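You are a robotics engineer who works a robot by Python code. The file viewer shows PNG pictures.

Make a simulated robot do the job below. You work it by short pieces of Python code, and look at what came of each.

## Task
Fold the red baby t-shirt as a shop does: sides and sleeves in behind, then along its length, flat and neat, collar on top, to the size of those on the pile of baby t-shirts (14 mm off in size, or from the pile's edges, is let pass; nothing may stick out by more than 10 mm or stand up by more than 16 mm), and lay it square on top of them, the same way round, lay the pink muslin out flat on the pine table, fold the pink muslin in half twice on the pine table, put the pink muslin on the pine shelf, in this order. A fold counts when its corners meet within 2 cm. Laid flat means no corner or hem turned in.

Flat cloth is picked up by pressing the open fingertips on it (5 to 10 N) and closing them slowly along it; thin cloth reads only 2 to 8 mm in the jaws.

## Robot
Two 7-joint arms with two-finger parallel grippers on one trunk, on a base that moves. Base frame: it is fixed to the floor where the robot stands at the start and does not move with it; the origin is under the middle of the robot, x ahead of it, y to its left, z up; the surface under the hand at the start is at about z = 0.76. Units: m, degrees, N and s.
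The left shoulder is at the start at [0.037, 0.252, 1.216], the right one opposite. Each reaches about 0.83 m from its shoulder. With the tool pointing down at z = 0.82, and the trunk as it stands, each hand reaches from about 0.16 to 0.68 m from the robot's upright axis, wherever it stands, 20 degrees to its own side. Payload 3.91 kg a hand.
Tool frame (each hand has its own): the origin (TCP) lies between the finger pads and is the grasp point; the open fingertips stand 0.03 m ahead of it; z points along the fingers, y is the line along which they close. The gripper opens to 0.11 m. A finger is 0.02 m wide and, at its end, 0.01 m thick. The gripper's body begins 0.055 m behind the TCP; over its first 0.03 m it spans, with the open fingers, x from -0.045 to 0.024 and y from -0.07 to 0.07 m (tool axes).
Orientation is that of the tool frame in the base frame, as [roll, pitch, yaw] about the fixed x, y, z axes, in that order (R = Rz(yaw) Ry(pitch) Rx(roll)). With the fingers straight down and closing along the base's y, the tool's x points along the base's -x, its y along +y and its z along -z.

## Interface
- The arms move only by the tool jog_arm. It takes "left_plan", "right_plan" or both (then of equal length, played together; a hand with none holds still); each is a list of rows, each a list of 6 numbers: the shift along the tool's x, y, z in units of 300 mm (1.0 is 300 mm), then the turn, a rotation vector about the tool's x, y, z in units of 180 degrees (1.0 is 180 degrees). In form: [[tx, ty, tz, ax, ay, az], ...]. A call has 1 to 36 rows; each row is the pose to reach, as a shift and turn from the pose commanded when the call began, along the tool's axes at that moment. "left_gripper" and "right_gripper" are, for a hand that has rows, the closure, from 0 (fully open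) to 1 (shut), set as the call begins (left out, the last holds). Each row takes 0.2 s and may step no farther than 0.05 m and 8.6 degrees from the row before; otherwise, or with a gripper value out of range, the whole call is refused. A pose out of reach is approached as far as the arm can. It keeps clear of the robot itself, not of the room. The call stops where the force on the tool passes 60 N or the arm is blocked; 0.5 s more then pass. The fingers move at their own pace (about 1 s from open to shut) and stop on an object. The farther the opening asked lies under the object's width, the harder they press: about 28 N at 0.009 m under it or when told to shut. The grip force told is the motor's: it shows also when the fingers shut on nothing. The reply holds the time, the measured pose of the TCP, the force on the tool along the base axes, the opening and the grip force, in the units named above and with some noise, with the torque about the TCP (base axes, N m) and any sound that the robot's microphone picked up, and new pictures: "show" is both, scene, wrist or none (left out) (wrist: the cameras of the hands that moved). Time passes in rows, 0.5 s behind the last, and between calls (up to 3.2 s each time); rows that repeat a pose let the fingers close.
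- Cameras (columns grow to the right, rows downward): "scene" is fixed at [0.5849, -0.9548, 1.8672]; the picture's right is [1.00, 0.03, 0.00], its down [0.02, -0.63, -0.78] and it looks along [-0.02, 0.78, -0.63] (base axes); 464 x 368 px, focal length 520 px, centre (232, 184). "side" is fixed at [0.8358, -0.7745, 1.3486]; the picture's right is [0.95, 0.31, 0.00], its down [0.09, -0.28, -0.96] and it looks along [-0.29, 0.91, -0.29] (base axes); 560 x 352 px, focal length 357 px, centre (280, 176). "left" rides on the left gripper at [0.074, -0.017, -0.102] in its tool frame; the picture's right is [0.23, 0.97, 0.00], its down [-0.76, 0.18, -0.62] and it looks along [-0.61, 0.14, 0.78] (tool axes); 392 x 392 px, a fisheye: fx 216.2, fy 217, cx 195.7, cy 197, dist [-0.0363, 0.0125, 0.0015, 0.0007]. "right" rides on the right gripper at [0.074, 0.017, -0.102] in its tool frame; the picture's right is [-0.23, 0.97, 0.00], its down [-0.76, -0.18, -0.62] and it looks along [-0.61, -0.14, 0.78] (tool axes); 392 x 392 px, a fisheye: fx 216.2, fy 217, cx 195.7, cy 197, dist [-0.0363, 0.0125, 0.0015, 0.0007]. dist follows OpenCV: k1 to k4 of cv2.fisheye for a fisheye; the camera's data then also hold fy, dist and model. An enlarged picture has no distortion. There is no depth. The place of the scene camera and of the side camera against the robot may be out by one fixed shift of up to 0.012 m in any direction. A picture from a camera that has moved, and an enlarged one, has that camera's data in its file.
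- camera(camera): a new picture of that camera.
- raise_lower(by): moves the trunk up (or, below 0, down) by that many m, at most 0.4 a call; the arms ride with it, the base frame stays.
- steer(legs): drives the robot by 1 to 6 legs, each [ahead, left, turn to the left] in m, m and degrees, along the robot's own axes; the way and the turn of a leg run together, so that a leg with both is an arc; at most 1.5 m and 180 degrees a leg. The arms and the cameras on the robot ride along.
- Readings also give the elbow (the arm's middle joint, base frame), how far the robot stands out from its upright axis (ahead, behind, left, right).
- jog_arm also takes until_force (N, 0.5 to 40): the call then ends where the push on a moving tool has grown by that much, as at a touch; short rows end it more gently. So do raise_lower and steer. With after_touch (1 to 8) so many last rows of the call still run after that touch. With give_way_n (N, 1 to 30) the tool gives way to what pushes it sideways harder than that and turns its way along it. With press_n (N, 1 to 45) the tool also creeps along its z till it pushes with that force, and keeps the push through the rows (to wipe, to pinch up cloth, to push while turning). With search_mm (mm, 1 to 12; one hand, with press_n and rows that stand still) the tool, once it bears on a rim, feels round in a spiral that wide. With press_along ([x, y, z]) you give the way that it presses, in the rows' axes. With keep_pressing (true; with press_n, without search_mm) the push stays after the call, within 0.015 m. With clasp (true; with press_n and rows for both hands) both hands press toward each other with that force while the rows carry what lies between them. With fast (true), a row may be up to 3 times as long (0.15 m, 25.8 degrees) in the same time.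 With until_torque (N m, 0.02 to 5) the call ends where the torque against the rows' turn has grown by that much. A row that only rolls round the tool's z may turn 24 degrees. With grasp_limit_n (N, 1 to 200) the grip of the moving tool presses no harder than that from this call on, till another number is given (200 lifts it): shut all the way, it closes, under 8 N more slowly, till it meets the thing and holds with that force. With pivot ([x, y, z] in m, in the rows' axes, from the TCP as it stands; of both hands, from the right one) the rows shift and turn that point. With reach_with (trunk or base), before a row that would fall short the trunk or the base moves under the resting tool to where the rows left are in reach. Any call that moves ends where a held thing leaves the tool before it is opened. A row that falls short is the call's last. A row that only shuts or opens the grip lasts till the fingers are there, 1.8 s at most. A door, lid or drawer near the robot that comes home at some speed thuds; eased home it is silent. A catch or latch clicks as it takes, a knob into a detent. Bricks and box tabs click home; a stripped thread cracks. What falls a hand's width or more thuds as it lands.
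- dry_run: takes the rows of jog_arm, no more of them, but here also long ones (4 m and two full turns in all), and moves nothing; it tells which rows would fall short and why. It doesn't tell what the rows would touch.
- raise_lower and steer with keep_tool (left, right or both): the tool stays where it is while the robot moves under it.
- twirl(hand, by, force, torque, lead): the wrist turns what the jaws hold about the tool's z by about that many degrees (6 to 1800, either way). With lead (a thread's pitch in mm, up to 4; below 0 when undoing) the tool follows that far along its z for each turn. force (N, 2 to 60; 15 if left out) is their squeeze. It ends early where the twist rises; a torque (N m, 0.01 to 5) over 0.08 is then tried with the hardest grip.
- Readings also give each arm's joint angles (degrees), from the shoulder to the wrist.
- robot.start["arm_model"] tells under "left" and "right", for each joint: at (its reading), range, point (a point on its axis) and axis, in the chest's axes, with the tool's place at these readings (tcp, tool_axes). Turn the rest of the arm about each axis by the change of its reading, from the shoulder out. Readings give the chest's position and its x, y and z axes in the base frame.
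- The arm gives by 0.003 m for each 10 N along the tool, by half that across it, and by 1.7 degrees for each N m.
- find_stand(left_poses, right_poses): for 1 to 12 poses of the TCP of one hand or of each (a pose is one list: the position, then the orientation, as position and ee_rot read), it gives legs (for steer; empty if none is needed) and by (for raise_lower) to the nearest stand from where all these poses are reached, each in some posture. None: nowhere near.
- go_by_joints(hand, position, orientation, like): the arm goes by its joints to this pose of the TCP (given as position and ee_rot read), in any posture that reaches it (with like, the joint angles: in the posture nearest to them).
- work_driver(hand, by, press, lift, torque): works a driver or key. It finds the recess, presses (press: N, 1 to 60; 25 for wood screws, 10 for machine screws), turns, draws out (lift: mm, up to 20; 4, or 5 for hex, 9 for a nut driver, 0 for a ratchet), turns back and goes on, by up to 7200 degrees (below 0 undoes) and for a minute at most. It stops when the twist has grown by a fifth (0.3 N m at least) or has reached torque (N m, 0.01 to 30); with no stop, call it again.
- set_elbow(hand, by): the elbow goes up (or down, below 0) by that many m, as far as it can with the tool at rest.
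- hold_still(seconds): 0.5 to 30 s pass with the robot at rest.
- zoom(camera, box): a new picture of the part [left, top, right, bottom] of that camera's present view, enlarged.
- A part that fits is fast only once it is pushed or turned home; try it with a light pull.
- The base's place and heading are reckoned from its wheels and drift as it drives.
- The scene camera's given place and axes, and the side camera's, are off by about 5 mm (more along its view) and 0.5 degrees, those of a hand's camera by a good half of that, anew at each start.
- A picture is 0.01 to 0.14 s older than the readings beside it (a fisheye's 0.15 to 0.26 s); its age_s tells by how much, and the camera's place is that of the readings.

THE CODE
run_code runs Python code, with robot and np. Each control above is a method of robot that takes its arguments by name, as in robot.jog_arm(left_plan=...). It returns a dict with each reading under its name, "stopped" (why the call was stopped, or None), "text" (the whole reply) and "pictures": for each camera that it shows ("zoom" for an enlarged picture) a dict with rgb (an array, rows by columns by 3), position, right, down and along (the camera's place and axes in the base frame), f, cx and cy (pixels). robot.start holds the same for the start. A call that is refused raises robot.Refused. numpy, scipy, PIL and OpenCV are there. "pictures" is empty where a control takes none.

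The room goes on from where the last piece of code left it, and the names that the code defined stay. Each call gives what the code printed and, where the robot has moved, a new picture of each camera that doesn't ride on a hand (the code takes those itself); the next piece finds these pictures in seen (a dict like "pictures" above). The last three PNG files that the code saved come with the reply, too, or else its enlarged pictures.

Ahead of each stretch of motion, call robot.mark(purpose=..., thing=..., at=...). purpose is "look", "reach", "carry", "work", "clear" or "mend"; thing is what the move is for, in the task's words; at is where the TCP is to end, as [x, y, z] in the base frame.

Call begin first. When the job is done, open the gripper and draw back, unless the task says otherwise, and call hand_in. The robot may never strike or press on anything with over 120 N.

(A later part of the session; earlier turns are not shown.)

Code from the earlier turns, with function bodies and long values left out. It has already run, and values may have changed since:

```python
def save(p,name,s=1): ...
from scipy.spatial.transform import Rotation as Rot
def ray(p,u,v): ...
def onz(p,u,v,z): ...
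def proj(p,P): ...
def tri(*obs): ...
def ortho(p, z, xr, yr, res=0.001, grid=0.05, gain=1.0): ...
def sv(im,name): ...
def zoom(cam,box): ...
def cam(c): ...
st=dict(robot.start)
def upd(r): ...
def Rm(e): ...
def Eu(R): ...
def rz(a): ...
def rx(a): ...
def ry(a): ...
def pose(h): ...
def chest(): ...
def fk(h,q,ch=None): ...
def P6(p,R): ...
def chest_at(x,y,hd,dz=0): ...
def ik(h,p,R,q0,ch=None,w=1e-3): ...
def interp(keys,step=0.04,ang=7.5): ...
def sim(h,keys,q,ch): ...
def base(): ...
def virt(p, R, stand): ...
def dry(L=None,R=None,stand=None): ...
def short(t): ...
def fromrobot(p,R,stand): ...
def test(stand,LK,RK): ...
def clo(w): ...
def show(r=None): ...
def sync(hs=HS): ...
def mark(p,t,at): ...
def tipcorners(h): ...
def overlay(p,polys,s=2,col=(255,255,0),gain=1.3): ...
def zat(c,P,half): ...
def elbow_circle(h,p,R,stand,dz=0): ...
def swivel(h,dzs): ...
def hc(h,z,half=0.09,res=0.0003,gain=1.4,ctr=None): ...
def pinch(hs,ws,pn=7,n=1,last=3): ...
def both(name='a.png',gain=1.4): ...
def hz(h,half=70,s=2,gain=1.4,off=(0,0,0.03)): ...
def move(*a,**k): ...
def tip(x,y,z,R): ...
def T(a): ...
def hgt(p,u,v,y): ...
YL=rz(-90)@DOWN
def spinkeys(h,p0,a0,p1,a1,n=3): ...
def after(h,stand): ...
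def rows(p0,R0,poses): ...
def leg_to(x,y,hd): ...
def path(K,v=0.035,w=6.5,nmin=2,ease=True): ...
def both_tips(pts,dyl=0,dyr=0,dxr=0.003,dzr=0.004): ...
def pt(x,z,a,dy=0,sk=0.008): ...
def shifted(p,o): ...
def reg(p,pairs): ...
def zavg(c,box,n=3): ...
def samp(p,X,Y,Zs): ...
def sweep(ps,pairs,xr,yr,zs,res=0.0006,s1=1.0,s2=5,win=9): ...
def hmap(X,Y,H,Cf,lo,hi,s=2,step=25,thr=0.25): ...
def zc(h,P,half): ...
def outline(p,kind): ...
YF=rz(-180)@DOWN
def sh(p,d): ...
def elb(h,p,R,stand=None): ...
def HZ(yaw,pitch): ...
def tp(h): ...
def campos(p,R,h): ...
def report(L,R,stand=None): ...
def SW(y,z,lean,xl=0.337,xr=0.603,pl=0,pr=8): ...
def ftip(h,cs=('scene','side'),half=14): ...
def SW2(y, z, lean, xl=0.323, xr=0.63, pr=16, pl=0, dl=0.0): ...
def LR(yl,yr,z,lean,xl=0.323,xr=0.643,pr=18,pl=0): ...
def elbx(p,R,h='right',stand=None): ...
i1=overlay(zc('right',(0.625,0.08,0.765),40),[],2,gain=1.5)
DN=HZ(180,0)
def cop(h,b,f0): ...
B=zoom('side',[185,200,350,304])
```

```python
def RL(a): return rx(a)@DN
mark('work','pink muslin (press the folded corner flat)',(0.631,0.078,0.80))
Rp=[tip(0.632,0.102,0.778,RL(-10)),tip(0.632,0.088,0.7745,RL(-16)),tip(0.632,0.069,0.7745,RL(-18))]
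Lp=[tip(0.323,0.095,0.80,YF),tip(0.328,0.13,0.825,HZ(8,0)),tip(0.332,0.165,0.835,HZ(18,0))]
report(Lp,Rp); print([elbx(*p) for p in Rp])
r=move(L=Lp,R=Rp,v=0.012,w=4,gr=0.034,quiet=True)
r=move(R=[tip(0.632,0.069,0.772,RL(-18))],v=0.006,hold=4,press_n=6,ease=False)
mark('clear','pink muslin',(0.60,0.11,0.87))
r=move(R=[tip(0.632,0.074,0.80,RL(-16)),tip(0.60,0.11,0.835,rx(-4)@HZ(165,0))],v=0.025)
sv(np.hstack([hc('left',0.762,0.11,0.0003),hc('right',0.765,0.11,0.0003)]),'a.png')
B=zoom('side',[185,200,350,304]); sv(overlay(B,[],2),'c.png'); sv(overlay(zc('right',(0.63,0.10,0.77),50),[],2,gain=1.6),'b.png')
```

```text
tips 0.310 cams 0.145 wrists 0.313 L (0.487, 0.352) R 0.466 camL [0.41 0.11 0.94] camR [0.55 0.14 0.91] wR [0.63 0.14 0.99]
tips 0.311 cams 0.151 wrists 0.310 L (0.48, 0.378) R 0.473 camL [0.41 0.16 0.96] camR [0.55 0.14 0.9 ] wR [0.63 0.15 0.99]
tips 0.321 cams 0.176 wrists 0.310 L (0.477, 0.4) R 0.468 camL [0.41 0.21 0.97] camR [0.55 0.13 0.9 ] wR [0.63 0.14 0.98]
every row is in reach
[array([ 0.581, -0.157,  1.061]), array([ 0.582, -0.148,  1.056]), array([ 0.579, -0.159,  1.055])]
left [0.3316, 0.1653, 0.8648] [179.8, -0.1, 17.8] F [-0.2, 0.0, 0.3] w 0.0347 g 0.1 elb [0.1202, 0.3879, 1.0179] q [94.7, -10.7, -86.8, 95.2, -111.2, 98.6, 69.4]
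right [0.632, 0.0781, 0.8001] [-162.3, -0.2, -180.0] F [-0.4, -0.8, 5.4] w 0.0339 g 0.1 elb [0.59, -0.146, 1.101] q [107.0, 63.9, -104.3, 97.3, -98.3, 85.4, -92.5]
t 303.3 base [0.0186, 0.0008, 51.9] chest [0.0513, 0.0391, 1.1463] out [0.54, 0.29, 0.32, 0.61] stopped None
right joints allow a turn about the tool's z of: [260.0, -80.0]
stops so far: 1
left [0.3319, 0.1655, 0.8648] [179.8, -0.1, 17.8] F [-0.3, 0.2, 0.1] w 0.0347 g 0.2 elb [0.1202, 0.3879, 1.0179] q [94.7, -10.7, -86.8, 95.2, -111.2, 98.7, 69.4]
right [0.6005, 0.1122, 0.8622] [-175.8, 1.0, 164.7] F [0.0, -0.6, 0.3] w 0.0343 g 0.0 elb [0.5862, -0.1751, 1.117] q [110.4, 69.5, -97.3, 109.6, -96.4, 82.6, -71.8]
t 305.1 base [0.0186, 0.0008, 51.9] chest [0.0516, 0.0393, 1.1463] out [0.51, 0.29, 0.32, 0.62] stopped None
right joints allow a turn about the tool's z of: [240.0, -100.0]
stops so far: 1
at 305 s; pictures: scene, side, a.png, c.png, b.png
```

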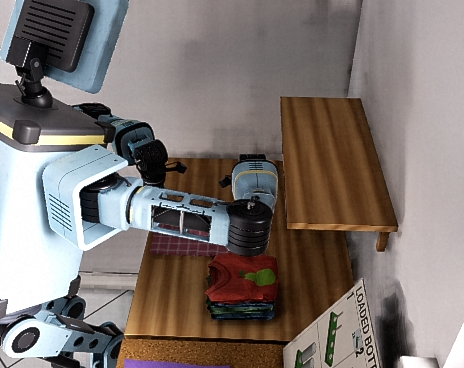

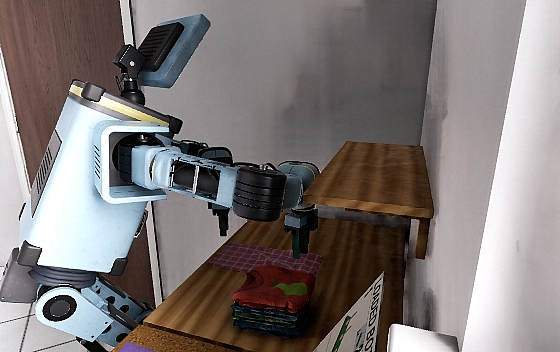

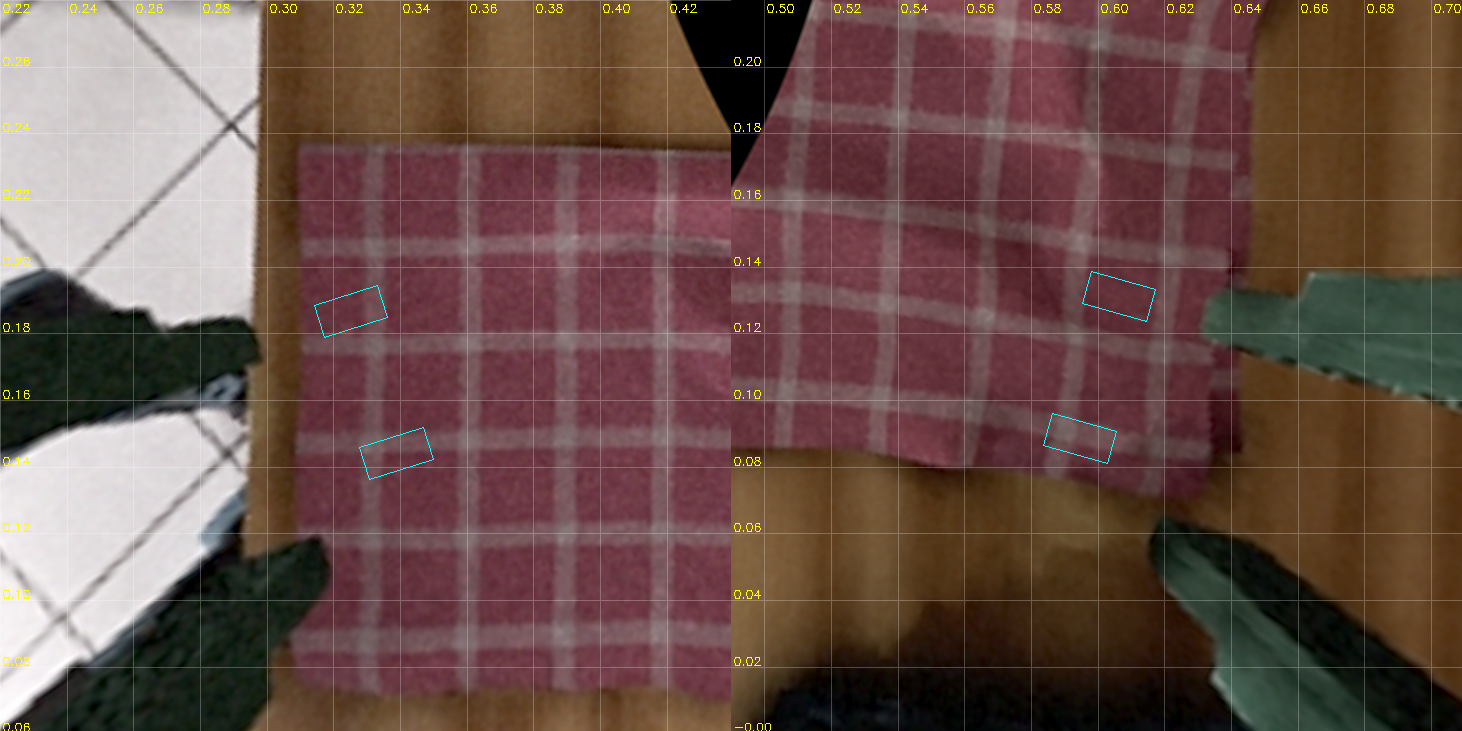

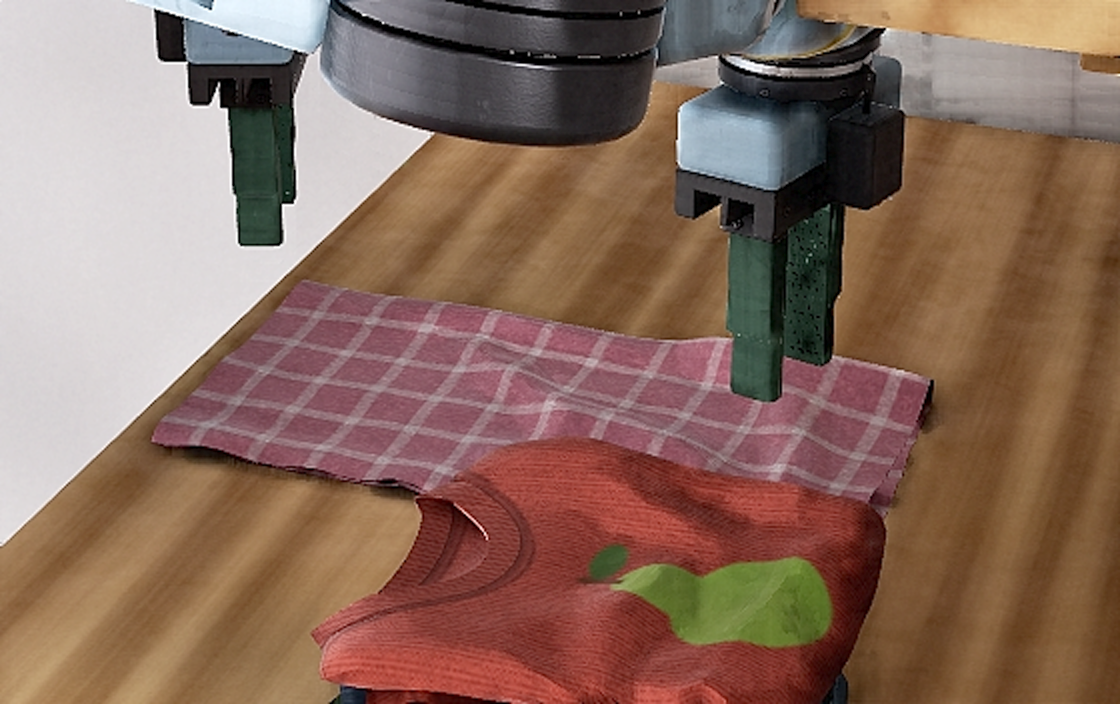

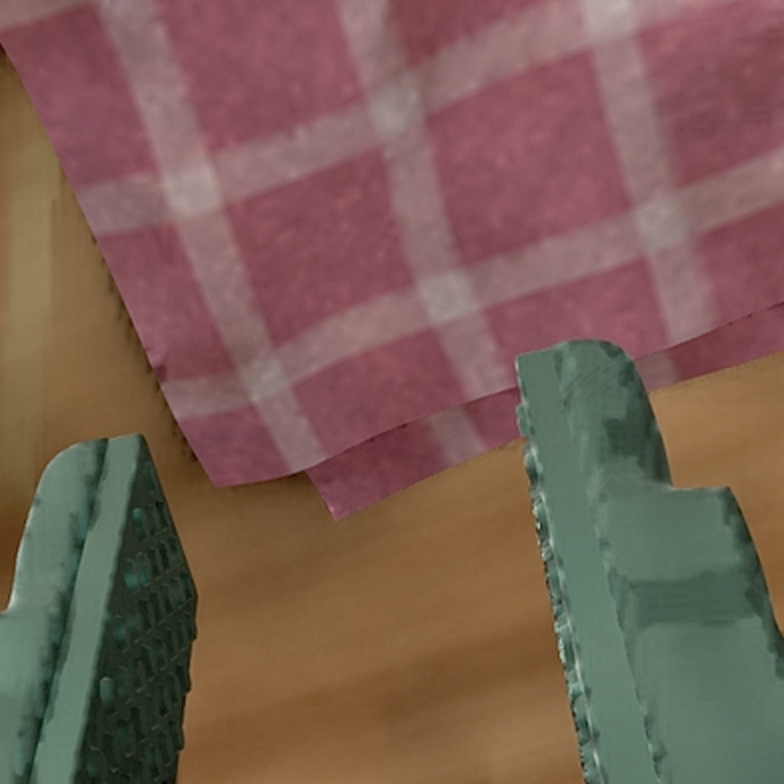

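```python
mark('mend','pink muslin (far corner of the first fold)',(0.632,0.078,0.795))
Rm=RL(-14)
r=move(R=[tip(0.616,0.072,0.80,RL(-13)),tip(0.619,0.0645,0.773,Rm)],v=0.02,gr=0.0,quiet=True)
r=move(R=[tip(0.619,0.0645,0.7675,Rm)],v=0.006,hold=3,press_n=4,ease=False,quiet=True); print(tp('right'),st['right_contact_force'])
i1=overlay(zc('right',(0.63,0.08,0.77),40),[],2,gain=1.6)
sv(i1,'b.png'); sv(hc('right',0.765,0.06,0.0002),'a.png')
```

```text
Traceback (most recent call last):
  File "code141", line 3, in <module>
    r=move(R=[tip(0.616,0.072,0.80,RL(-13)),tip(0.619,0.0645,0.773,Rm)],v=0.02,gr=0.0,quiet=True)
  File "code23", line 4, in move
    sync(); return _move(*a,**k)
    ~~~~^^
  File "code11", line 34, in sync
    for h in hs: cmd[h]=pose(h)
                        ~~~~^^^
  File "code5", line 14, in pose
    def pose(h): return np.array(st[h+'_position'],float),Rm(st[h+'_ee_rot'])
                                                          ~~^^^^^^^^^^^^^^^^^
TypeError: 'numpy.ndarray' object is not callable
at 305 s; pictures: none, as the robot has not moved
```

```python
def Rm(e): return Rot.from_euler('xyz',e,degrees=True).as_matrix()
sync(); print(pose('right')[1].round(2), (rx(-4)@HZ(165,0)).round(2))
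R14=RL(-14)
r=move(R=[tip(0.616,0.072,0.80,RL(-13)),tip(0.619,0.0645,0.773,R14)],v=0.02,gr=0.0,quiet=True)
r=move(R=[tip(0.619,0.0645,0.7675,R14)],v=0.006,hold=3,press_n=4,ease=False,quiet=True); print(tp('right'),st['right_contact_force'])
i1=overlay(zc('right',(0.63,0.08,0.77),40),[],2,gain=1.6)
sv(i1,'b.png'); sv(hc('right',0.765,0.06,0.0002),'a.png')
```

```text
[[-0.96  0.26 -0.  ]
 [ 0.26  0.96 -0.08]
 [-0.02 -0.07 -1.  ]] [[-0.97  0.26  0.  ]
 [ 0.26  0.96 -0.07]
 [-0.02 -0.07 -1.  ]]
[0.6192636  0.06324088 0.76501668] [-0.1, -1.5, 5.6]
at 308 s; pictures: scene, side, b.png, a.png
```

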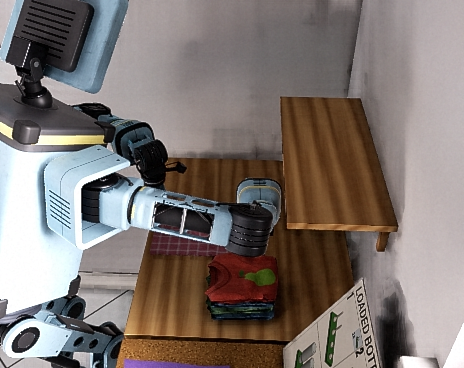

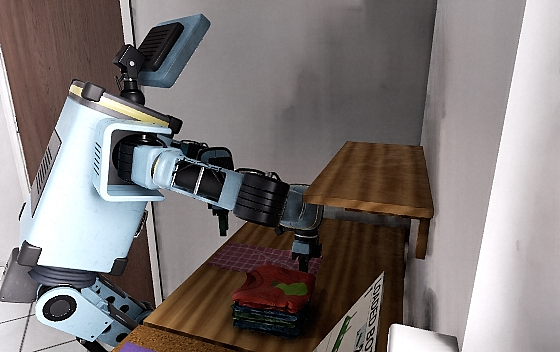

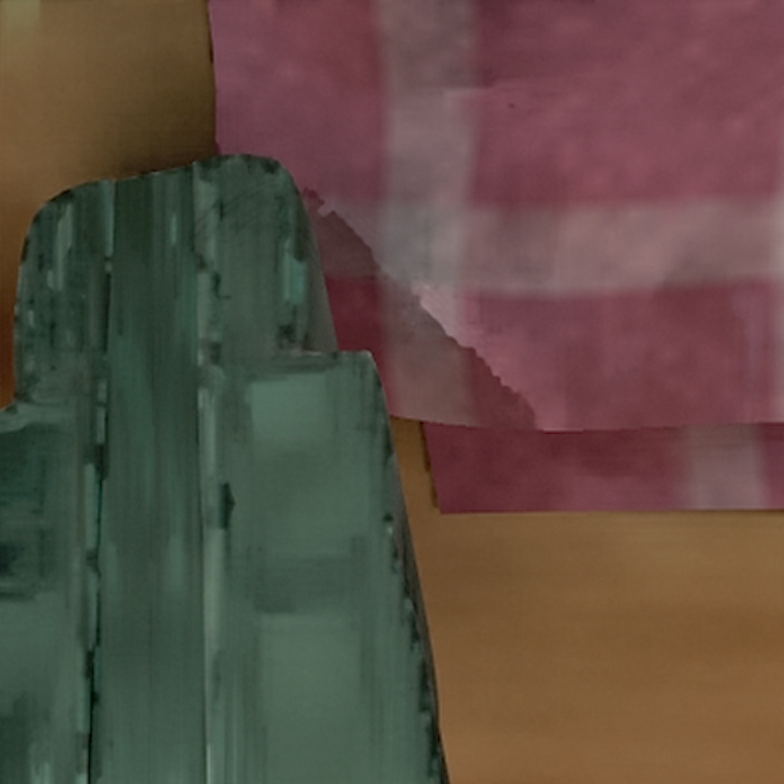

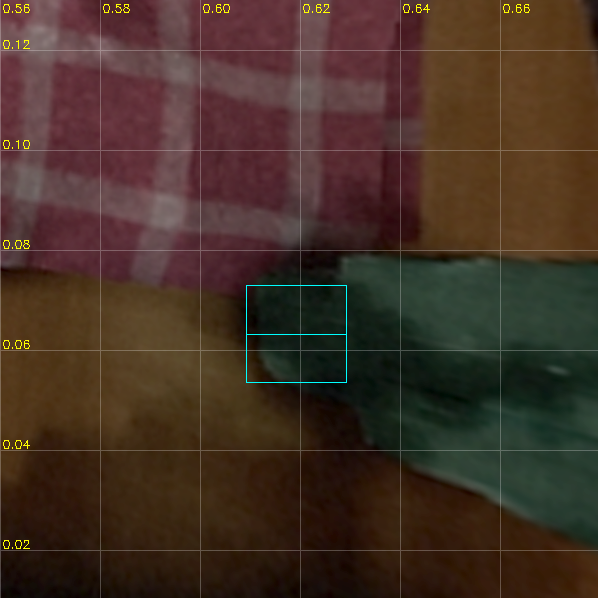

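```python
t=tp('right')
r=move(R=[tip(t[0]+0.012,t[1]+0.009,t[2],R14)],v=0.005,press_n=4,quiet=True); print(tp('right'),st['right_contact_force'])
i1=overlay(zc('right',(0.63,0.08,0.77),40),[],2,gain=1.6)
mark('clear','pink muslin',(0.59,0.10,0.85))
t=tp('right')
r=move(R=[tip(t[0],t[1]+0.001,0.785,R14),tip(0.595,0.10,0.825,rx(-4)@HZ(165,0))],v=0.025,gr=0.034,quiet=True)
sv(np.hstack([i1,overlay(zc('right',(0.63,0.09,0.77),40),[],2,gain=1.6)]),'b.png'); sv(hc('right',0.765,0.10,0.00025),'a.png')
B=zoom('side',[185,200,350,304]); sv(overlay(B,[],2),'c.png')
```

```text
[0.63136327 0.07219496 0.76505357] [-0.9, -1.6, 5.5]
at 311 s; pictures: scene, side, b.png, a.png, c.png
```

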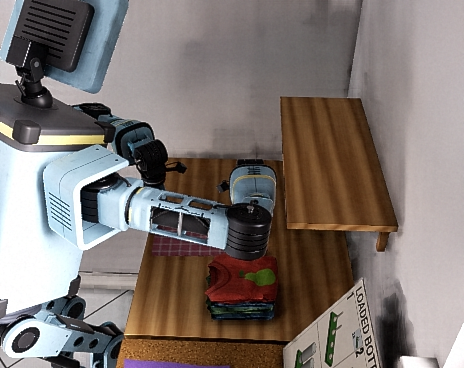

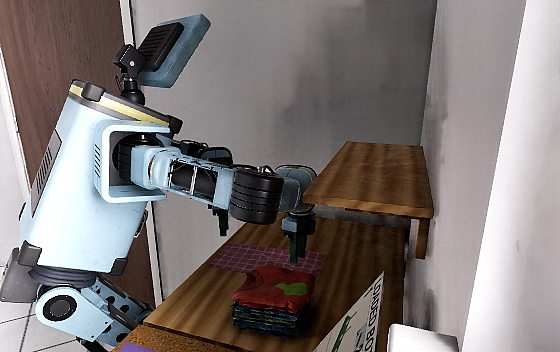

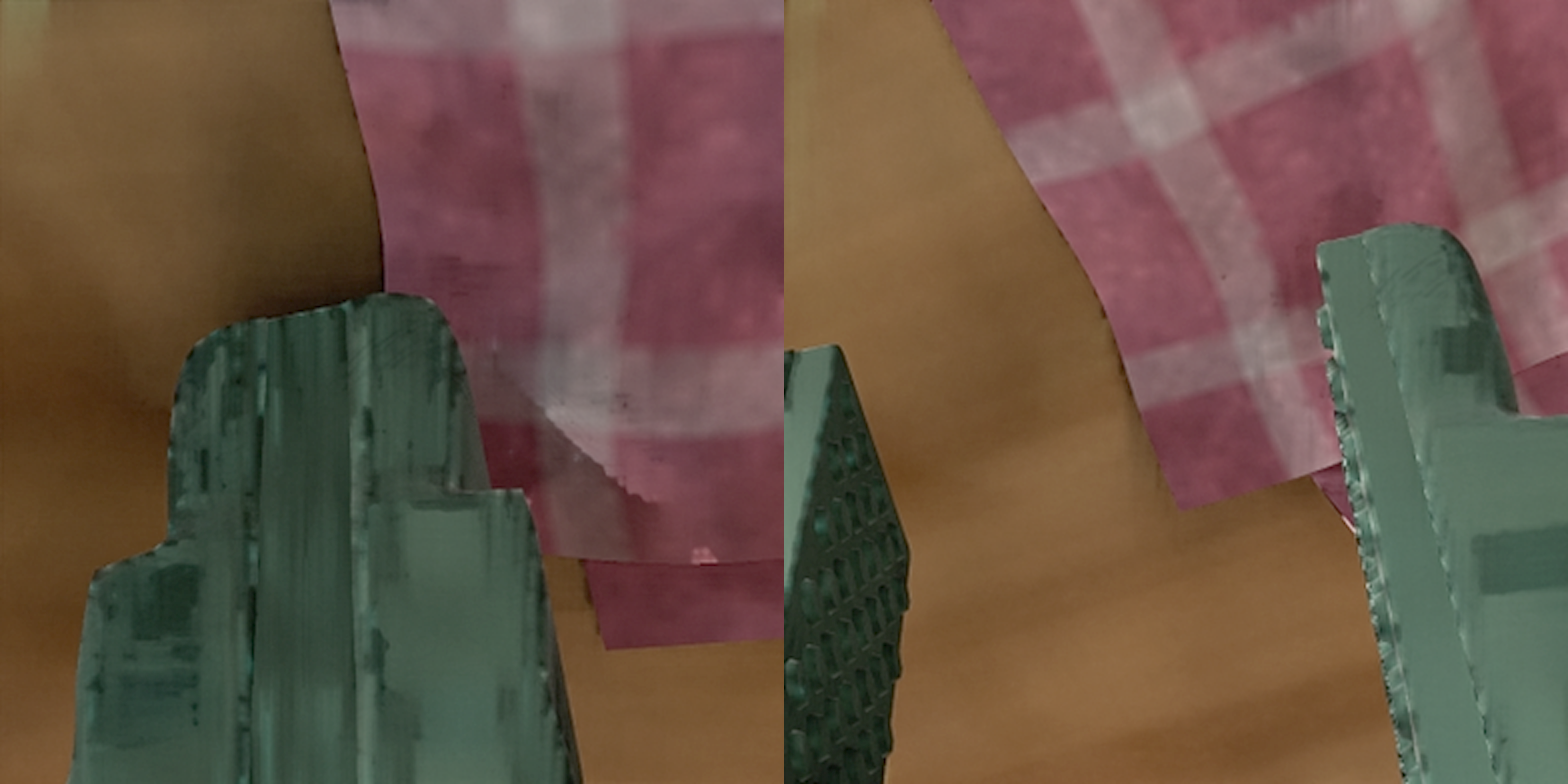

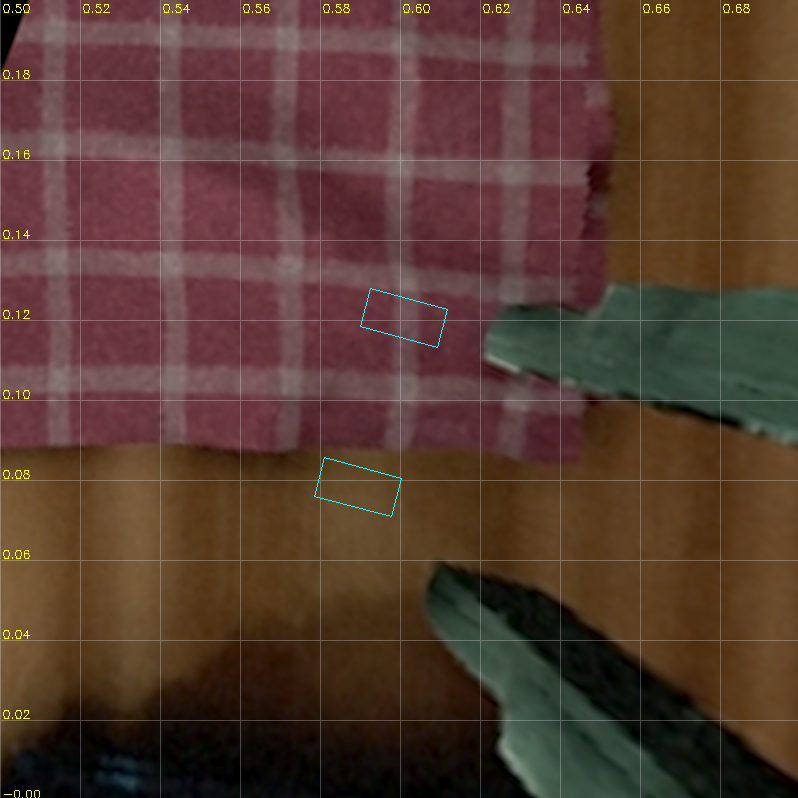

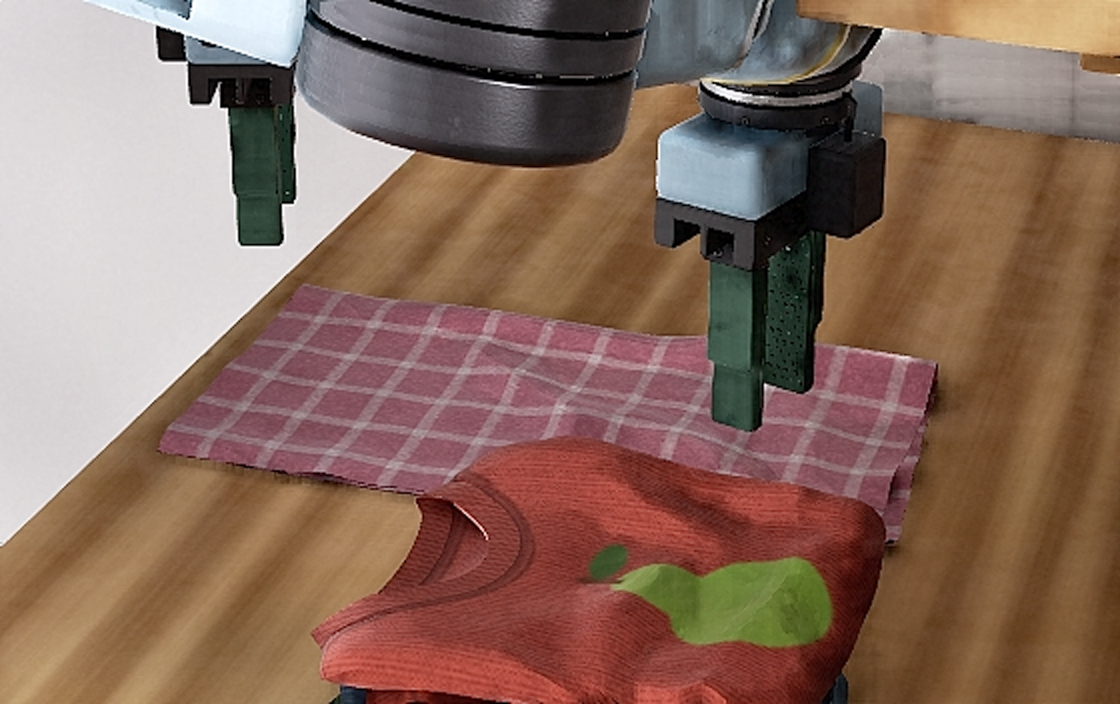

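```python
B=zavg('side',[290,232,340,284],5); sv(overlay(B,[],2,gain=1.6),'c.png')
pr=cam('right'); sv(overlay(pr,[],2.4,gain=1.6),'a.png')
sv(overlay(zc('right',(0.63,0.22,0.77),50),[],2.4,gain=1.6),'b.png')
```

```text
at 311 s; pictures: c.png, a.png, b.png
```

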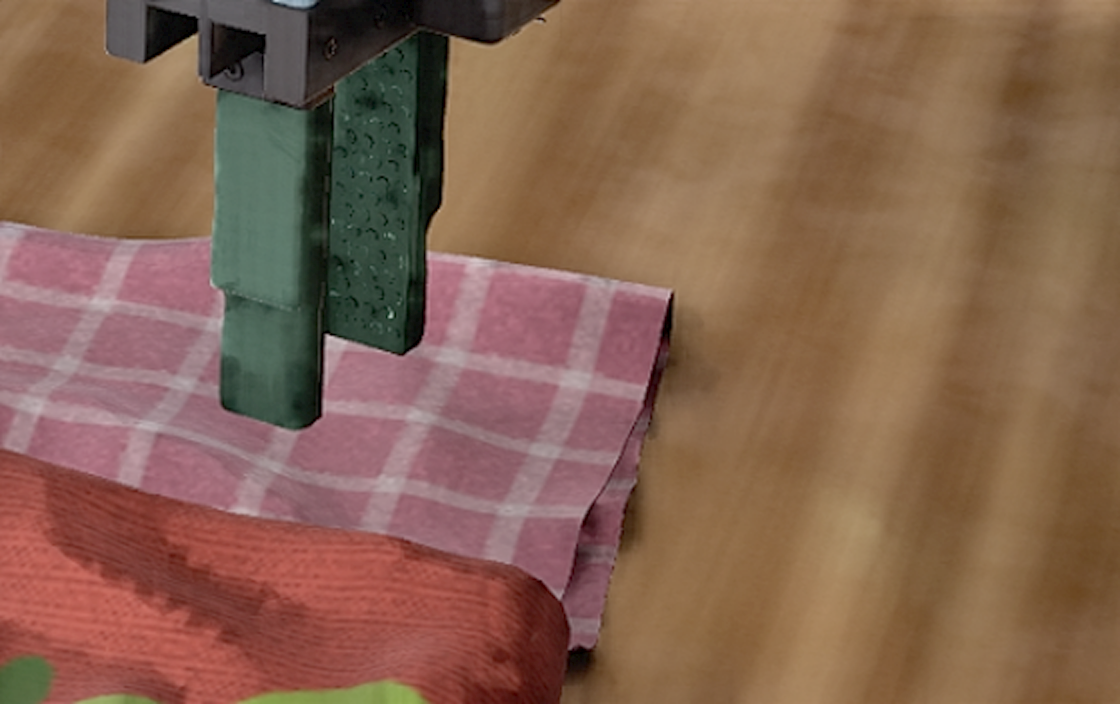

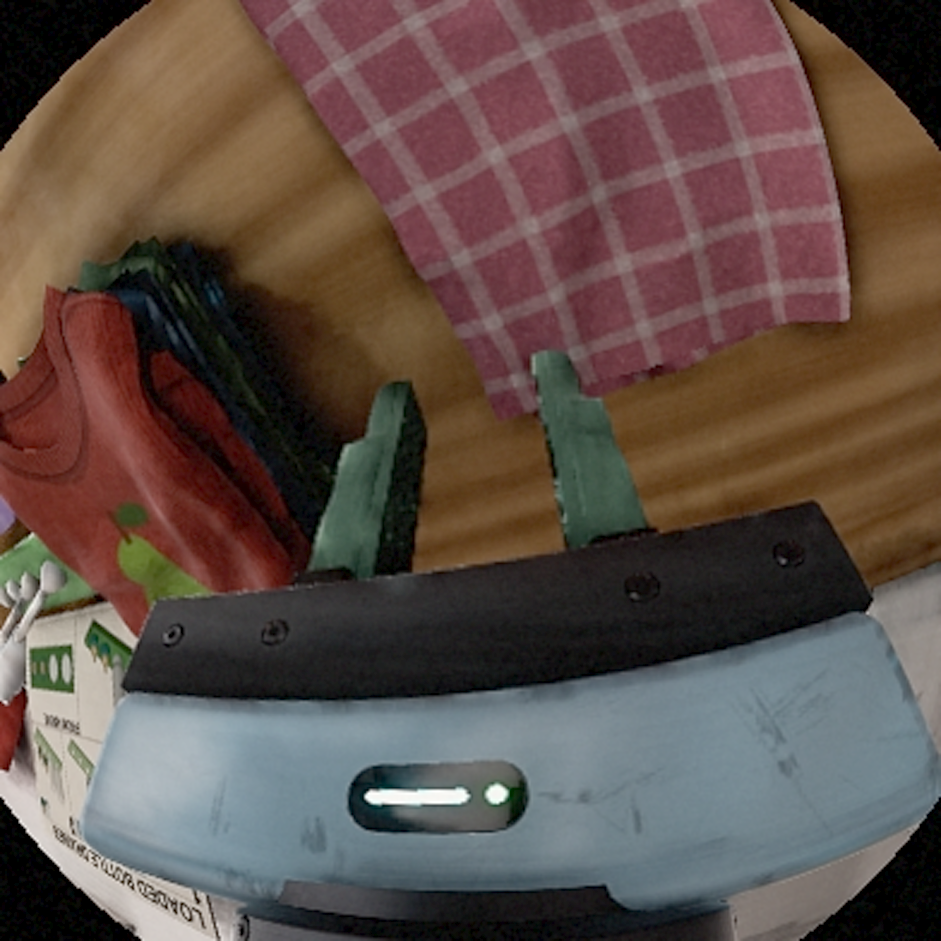

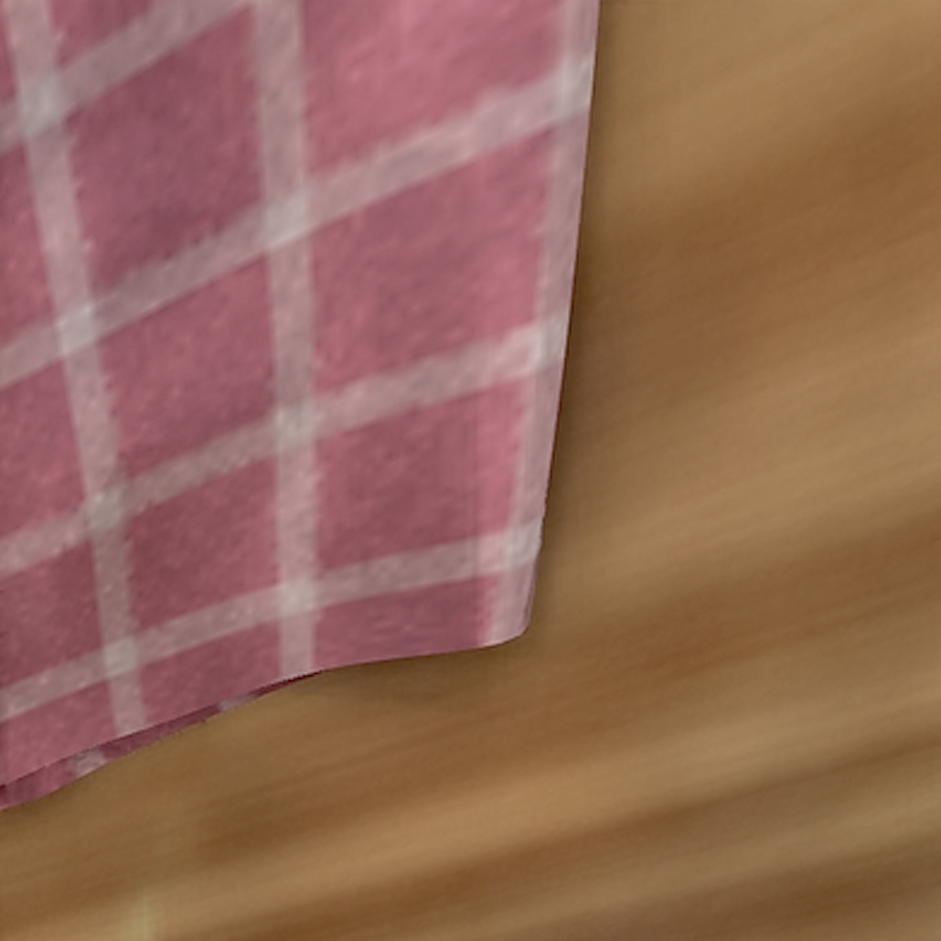

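```python
Hb=zc('right',(0.63,0.22,0.77),50)
offs=np.array([-0.001,0.008,-0.010])
for nm,(h_,s_) in dict(apex=((520,635),(672,290)),s1=((535,550),(600,280)),s2=((550,345),(482,260)),x1=((298,597),(576,380)),x2=((292,420),(447,358))).items():
    X,e=tri((Hb,h_[0]/2.4,h_[1]/2.4),(sh(B,-offs),s_[0]/2,s_[1]/2)); print(nm,X.round(4),np.round(e,4))
print([ (proj(B,T+offs)*2).round(0).tolist() for T in tipcorners('right')])
sv(hc('left',0.762,0.11,0.0003),'a.png')
```

```text
apex [0.6514 0.2469 0.7752] [0.0007 0.0007]
s1 [0.6346 0.2469 0.7759] [0.0019 0.0019]
s2 [0.6043 0.249  0.7742] [0.0009 0.0009]
x1 [0.6341 0.2187 0.7629] [0.0002 0.0002]
x2 [0.6024 0.2202 0.7623] [0.0003 0.0003]
[[[365.0, 358.0], [285.0, 334.0], [308.0, 317.0], [388.0, 341.0]], [[284.0, 418.0], [203.0, 392.0], [178.0, 410.0], [260.0, 436.0]]]
at 311 s; pictures: a.png
```

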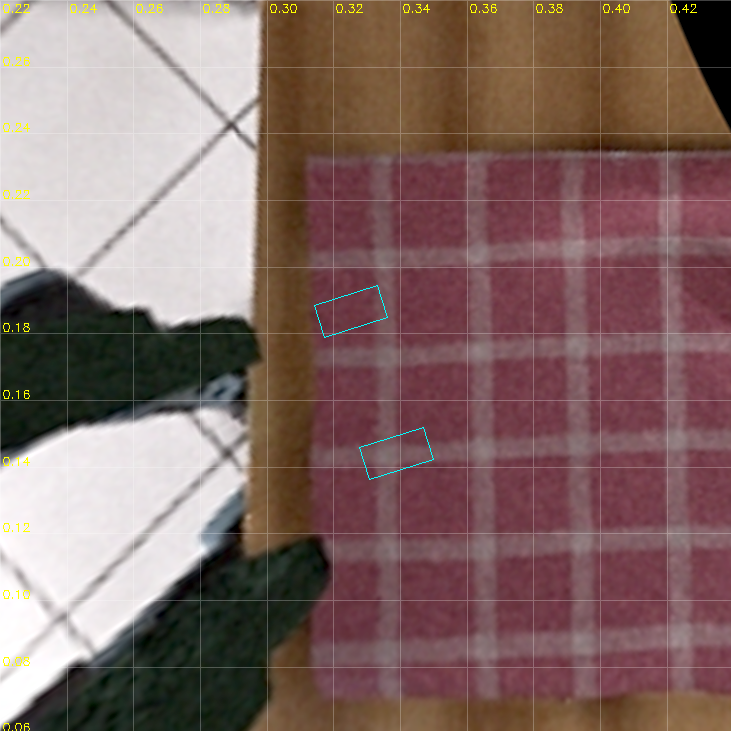

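```python
mark('work','pink muslin (crease the first fold)',(0.612,0.26,0.795))
Rp=[tip(0.605,0.17,0.815,HZ(128,0)),tip(0.612,0.243,0.790,YL)]
print([elbx(*p) for p in Rp])
r=move(R=Rp,v=0.03,gr=0.048)
Hb2=zc('right',(0.62,0.25,0.77),60); sv(overlay(Hb2,[],2.4,gain=1.6),'b.png'); sv(hc('right',0.763,0.07,0.0002),'a.png')
```

```text
[array([ 0.589, -0.135,  1.082]), array([ 0.585, -0.059,  1.07 ])]
left [0.3319, 0.1653, 0.8649] [179.8, -0.1, 17.8] F [-0.3, 0.0, 0.1] w 0.0347 g 0.1 elb [0.1199, 0.3879, 1.019] q [94.5, -10.7, -86.9, 95.1, -111.3, 98.5, 69.4]
right [0.6119, 0.2438, 0.8197] [-179.9, -0.1, 89.8] F [-0.5, -0.7, 0.2] w 0.0479 g 0.0 elb [0.588, -0.0541, 1.0891] q [105.7, 48.1, -95.7, 85.9, -96.4, 75.6, 1.1]
t 314.4 base [0.0186, 0.0008, 51.9] chest [0.0513, 0.0391, 1.1473] out [0.64, 0.29, 0.32, 0.55] stopped None
right joints allow a turn about the tool's z of: [170.0, -170.0]
stops so far: 1
at 314 s; pictures: scene, side, b.png, a.png
```

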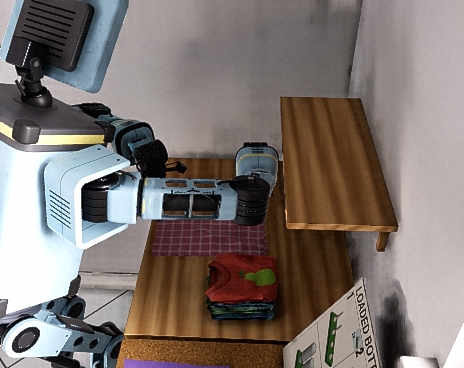

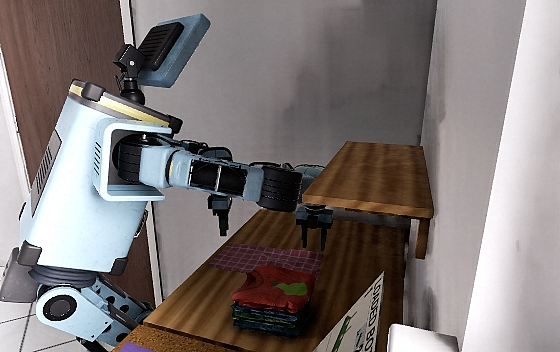

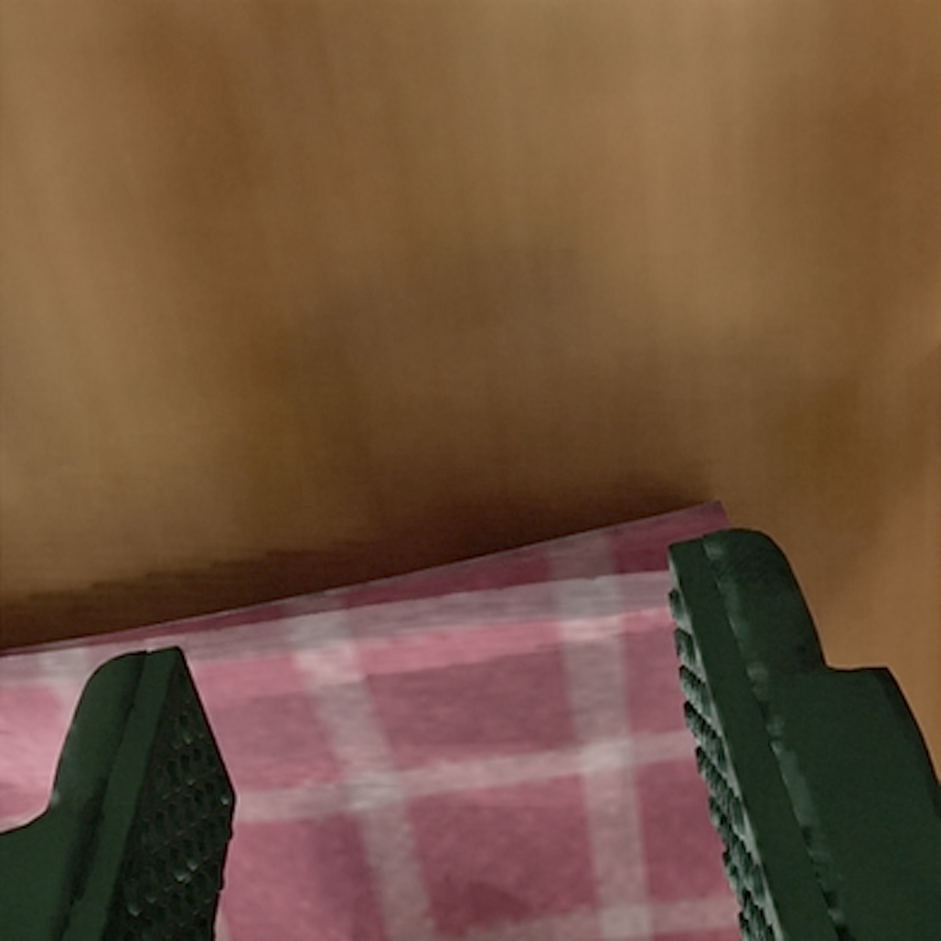

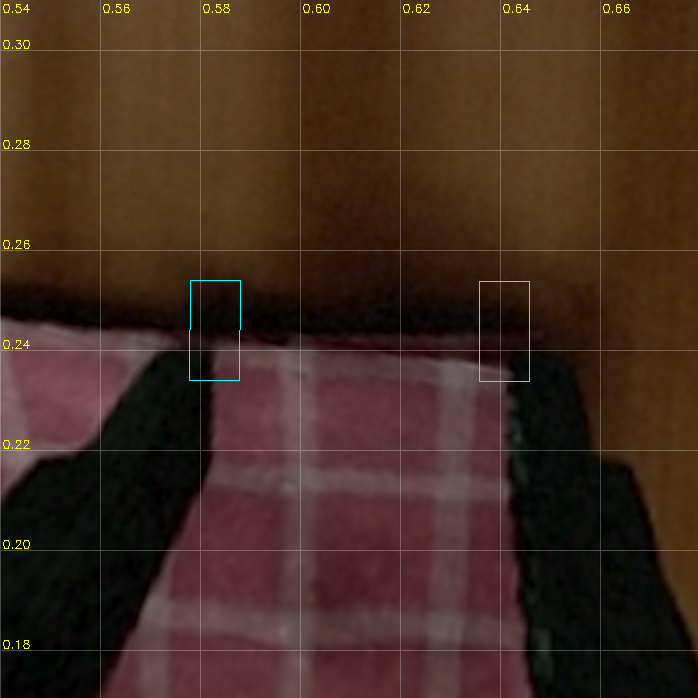

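```python
r=move(R=[tip(0.612,0.2405,0.7815,YL),tip(0.612,0.2505,0.7755,YL),tip(0.612,0.2575,0.7705,YL),tip(0.612,0.260,0.767,YL)],v=0.006,quiet=True)
r=move(R=[tip(0.612,0.260,0.7655,YL)],v=0.006,hold=4,press_n=6,ease=False,quiet=True); print(tp('right'),st['right_contact_force'])
i1=hc('right',0.763,0.07,0.0002)
mark('clear','pink muslin',(0.56,0.13,0.85))
r=move(R=[tip(0.612,0.258,0.79,YL),tip(0.59,0.20,0.82,YL),tip(0.56,0.125,0.825,YL)],v=0.03,gr=0.036,quiet=True)
sv(np.hstack([i1,hc('right',0.765,0.105,0.0003)]),'a.png')
sv(overlay(zc('right',(0.64,0.10,0.77),40),[],2.4,gain=1.6),'b.png')
B=zoom('side',[185,200,350,304]); sv(overlay(B,[],2),'c.png')
```

```text
[0.61180472 0.26000055 0.76330018] [0.3, -0.9, 6.3]
at 320 s; pictures: scene, side, a.png, b.png, c.png
```

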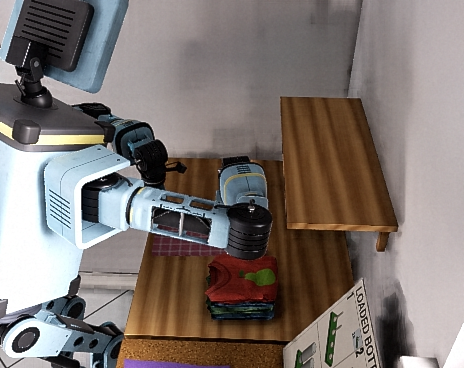

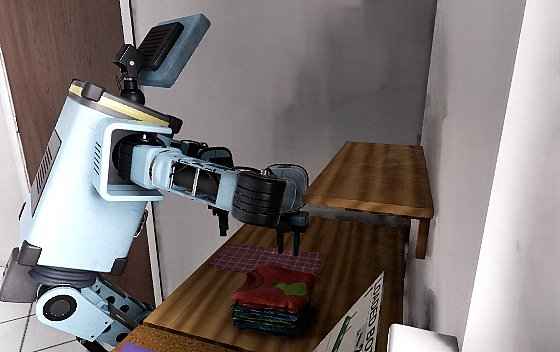

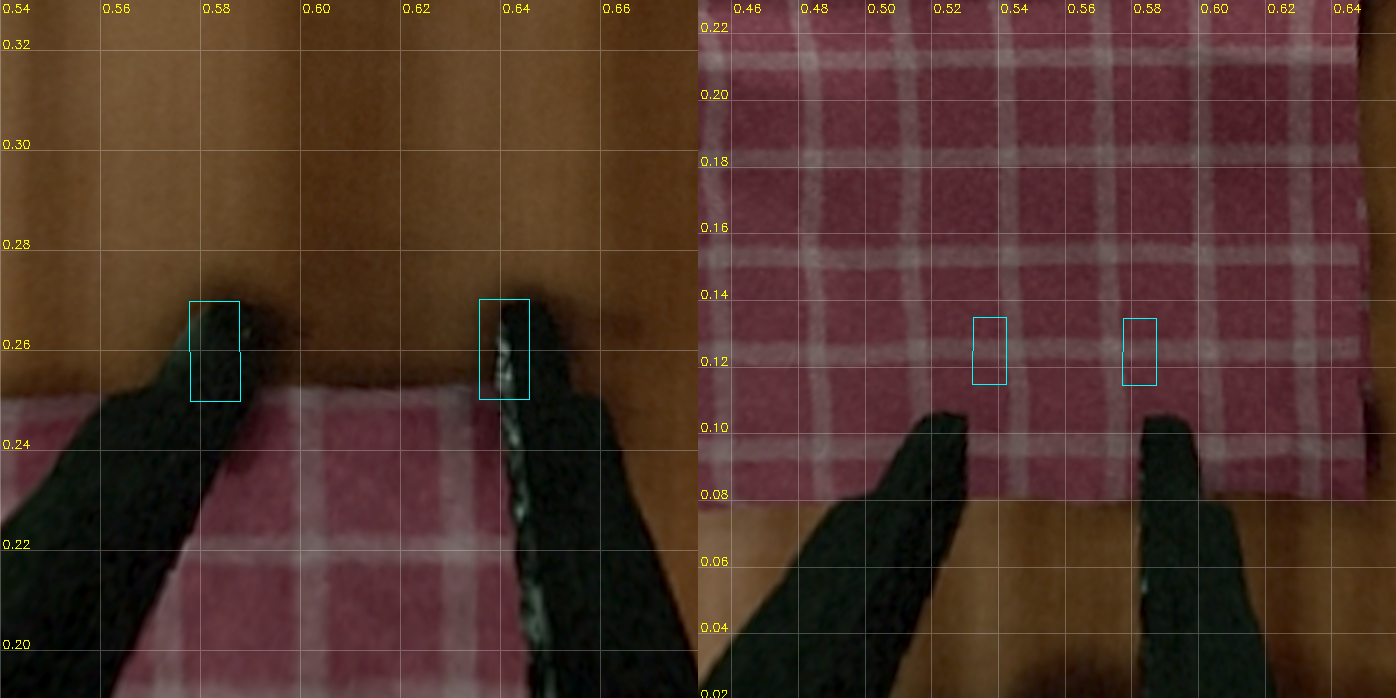

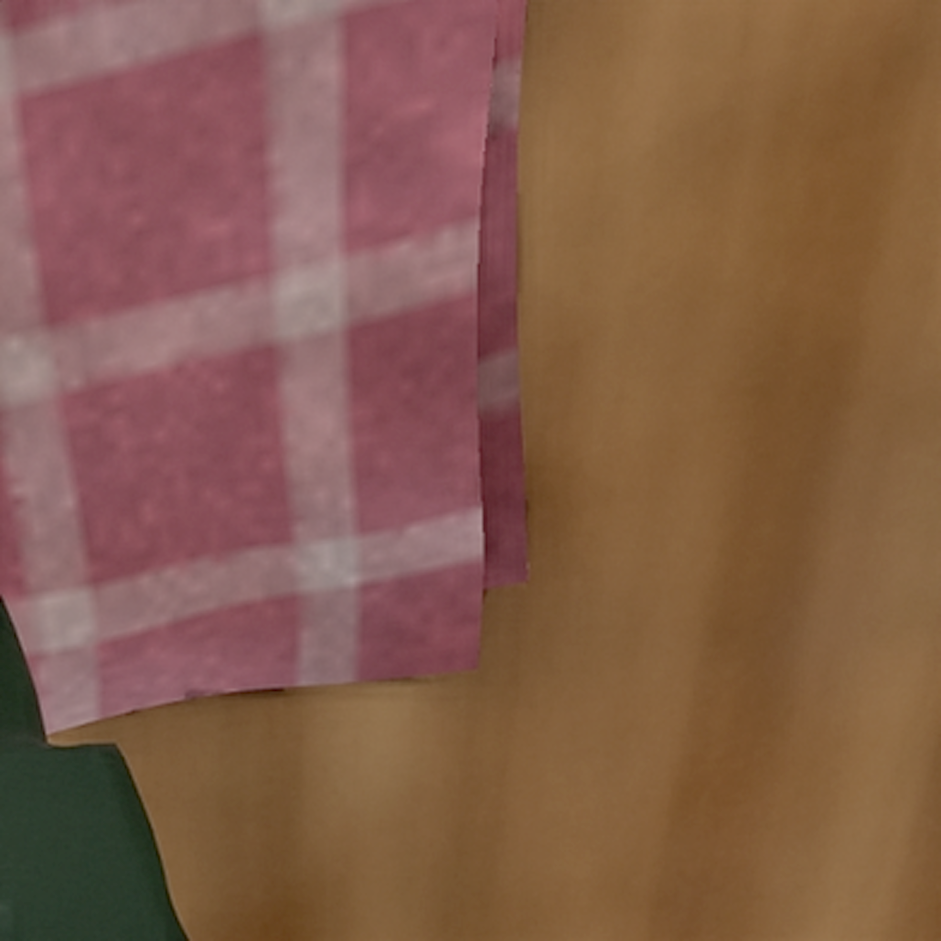

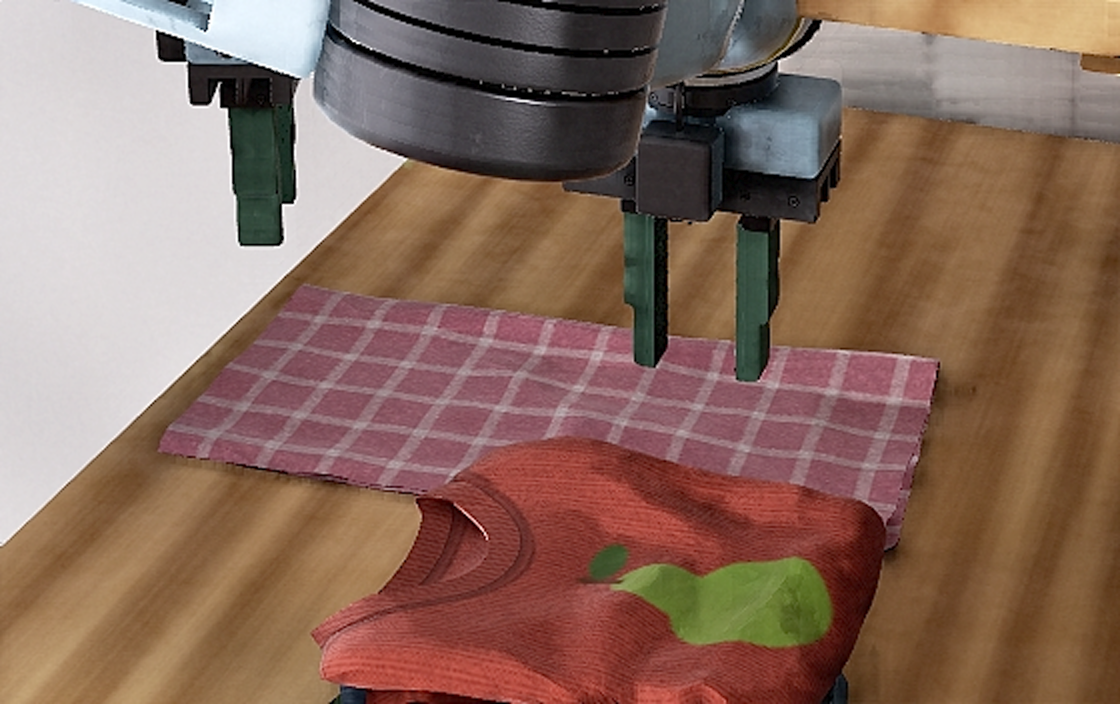

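```python
def F2(x,z,pitch=0,yl=0.214,yr=0.086,al=6,ar=10,yawl=86,dxl=0):
    return tip(x+dxl,yl,z,ry(-pitch)@rx(-al)@HZ(yawl,0)),tip(x,yr,z+0.004,ry(-pitch)@rx(ar)@HZ(90,0))
def mbox(p,R): return p+R@np.array([-0.048,0,-0.10])
for Q in ((0.045,-0.022,28),(0.04,-0.03,30),(0.045,-0.025,25)):
    F=[F2(0.342,0.80),F2(0.342,0.761),F2(0.39,0.84,2),F2(0.482,0.88,5),F2(0.565,0.84,8,yl=0.222,yr=0.094),F2(0.615,0.775,10,yl=0.227,yr=0.098)]
    print(Q); print([elb('left',*s[0],Q) for s in F]); print([elb('right',*s[1],Q)[0] for s in F],[float(elbx(*s[1],stand=Q)[0]) for s in F])
    print('gap',[round(float(mbox(*s[0])[1]-(s[1][0]+s[1][1]@np.array([0.098,0.017,-0.102]))[1]),3) for s in F])
    print(short(dry(L=[s[0] for s in F],R=[s[1] for s in F],stand=Q)))
    q=np.array(st['left_joint angles']); p_,R_=virt(*F[1][0],Q); print(ik('left',p_,R_,q+np.array([0,30,0,20,0,0,80]))[0].round(0))
```

```text
(0.045, -0.022, 28)
[(0.374, 0.495), (0.388, 0.49), (0.403, 0.484), (0.477, 0.449), (0.553, 0.402), (0.608, 0.345)]
[0.31, 0.327, 0.316, 0.357, 0.419, 0.47] [0.549, 0.544, 0.555, 0.556, 0.554, 0.548]
gap [0.02, 0.02, 0.02, 0.02, 0.02, 0.021]
every row is in reach
[  87.   31.  -87.  117. -115.   85.  143.]
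(0.04, -0.03, 30)
[(0.387, 0.485), (0.401, 0.48), (0.416, 0.474), (0.491, 0.436), (0.567, 0.385), (0.622, 0.318)]
[0.311, 0.328, 0.316, 0.357, 0.419, 0.47] [0.55, 0.545, 0.557, 0.558, 0.555, 0.55]
gap [0.02, 0.02, 0.02, 0.02, 0.02, 0.021]
every row is in reach
[  88.   29.  -87.  114. -114.   85.  140.]
(0.045, -0.025, 25)
[(0.361, 0.499), (0.376, 0.494), (0.39, 0.489), (0.464, 0.456), (0.54, 0.412), (0.595, 0.362)]
[0.325, 0.341, 0.331, 0.372, 0.435, 0.485] [0.539, 0.533, 0.545, 0.547, 0.544, 0.539]
gap [0.02, 0.02, 0.02, 0.02, 0.02, 0.021]
every row is in reach
[  87.   35.  -87.  119. -115.   85.  145.]
at 320 s; pictures: scene, side
```

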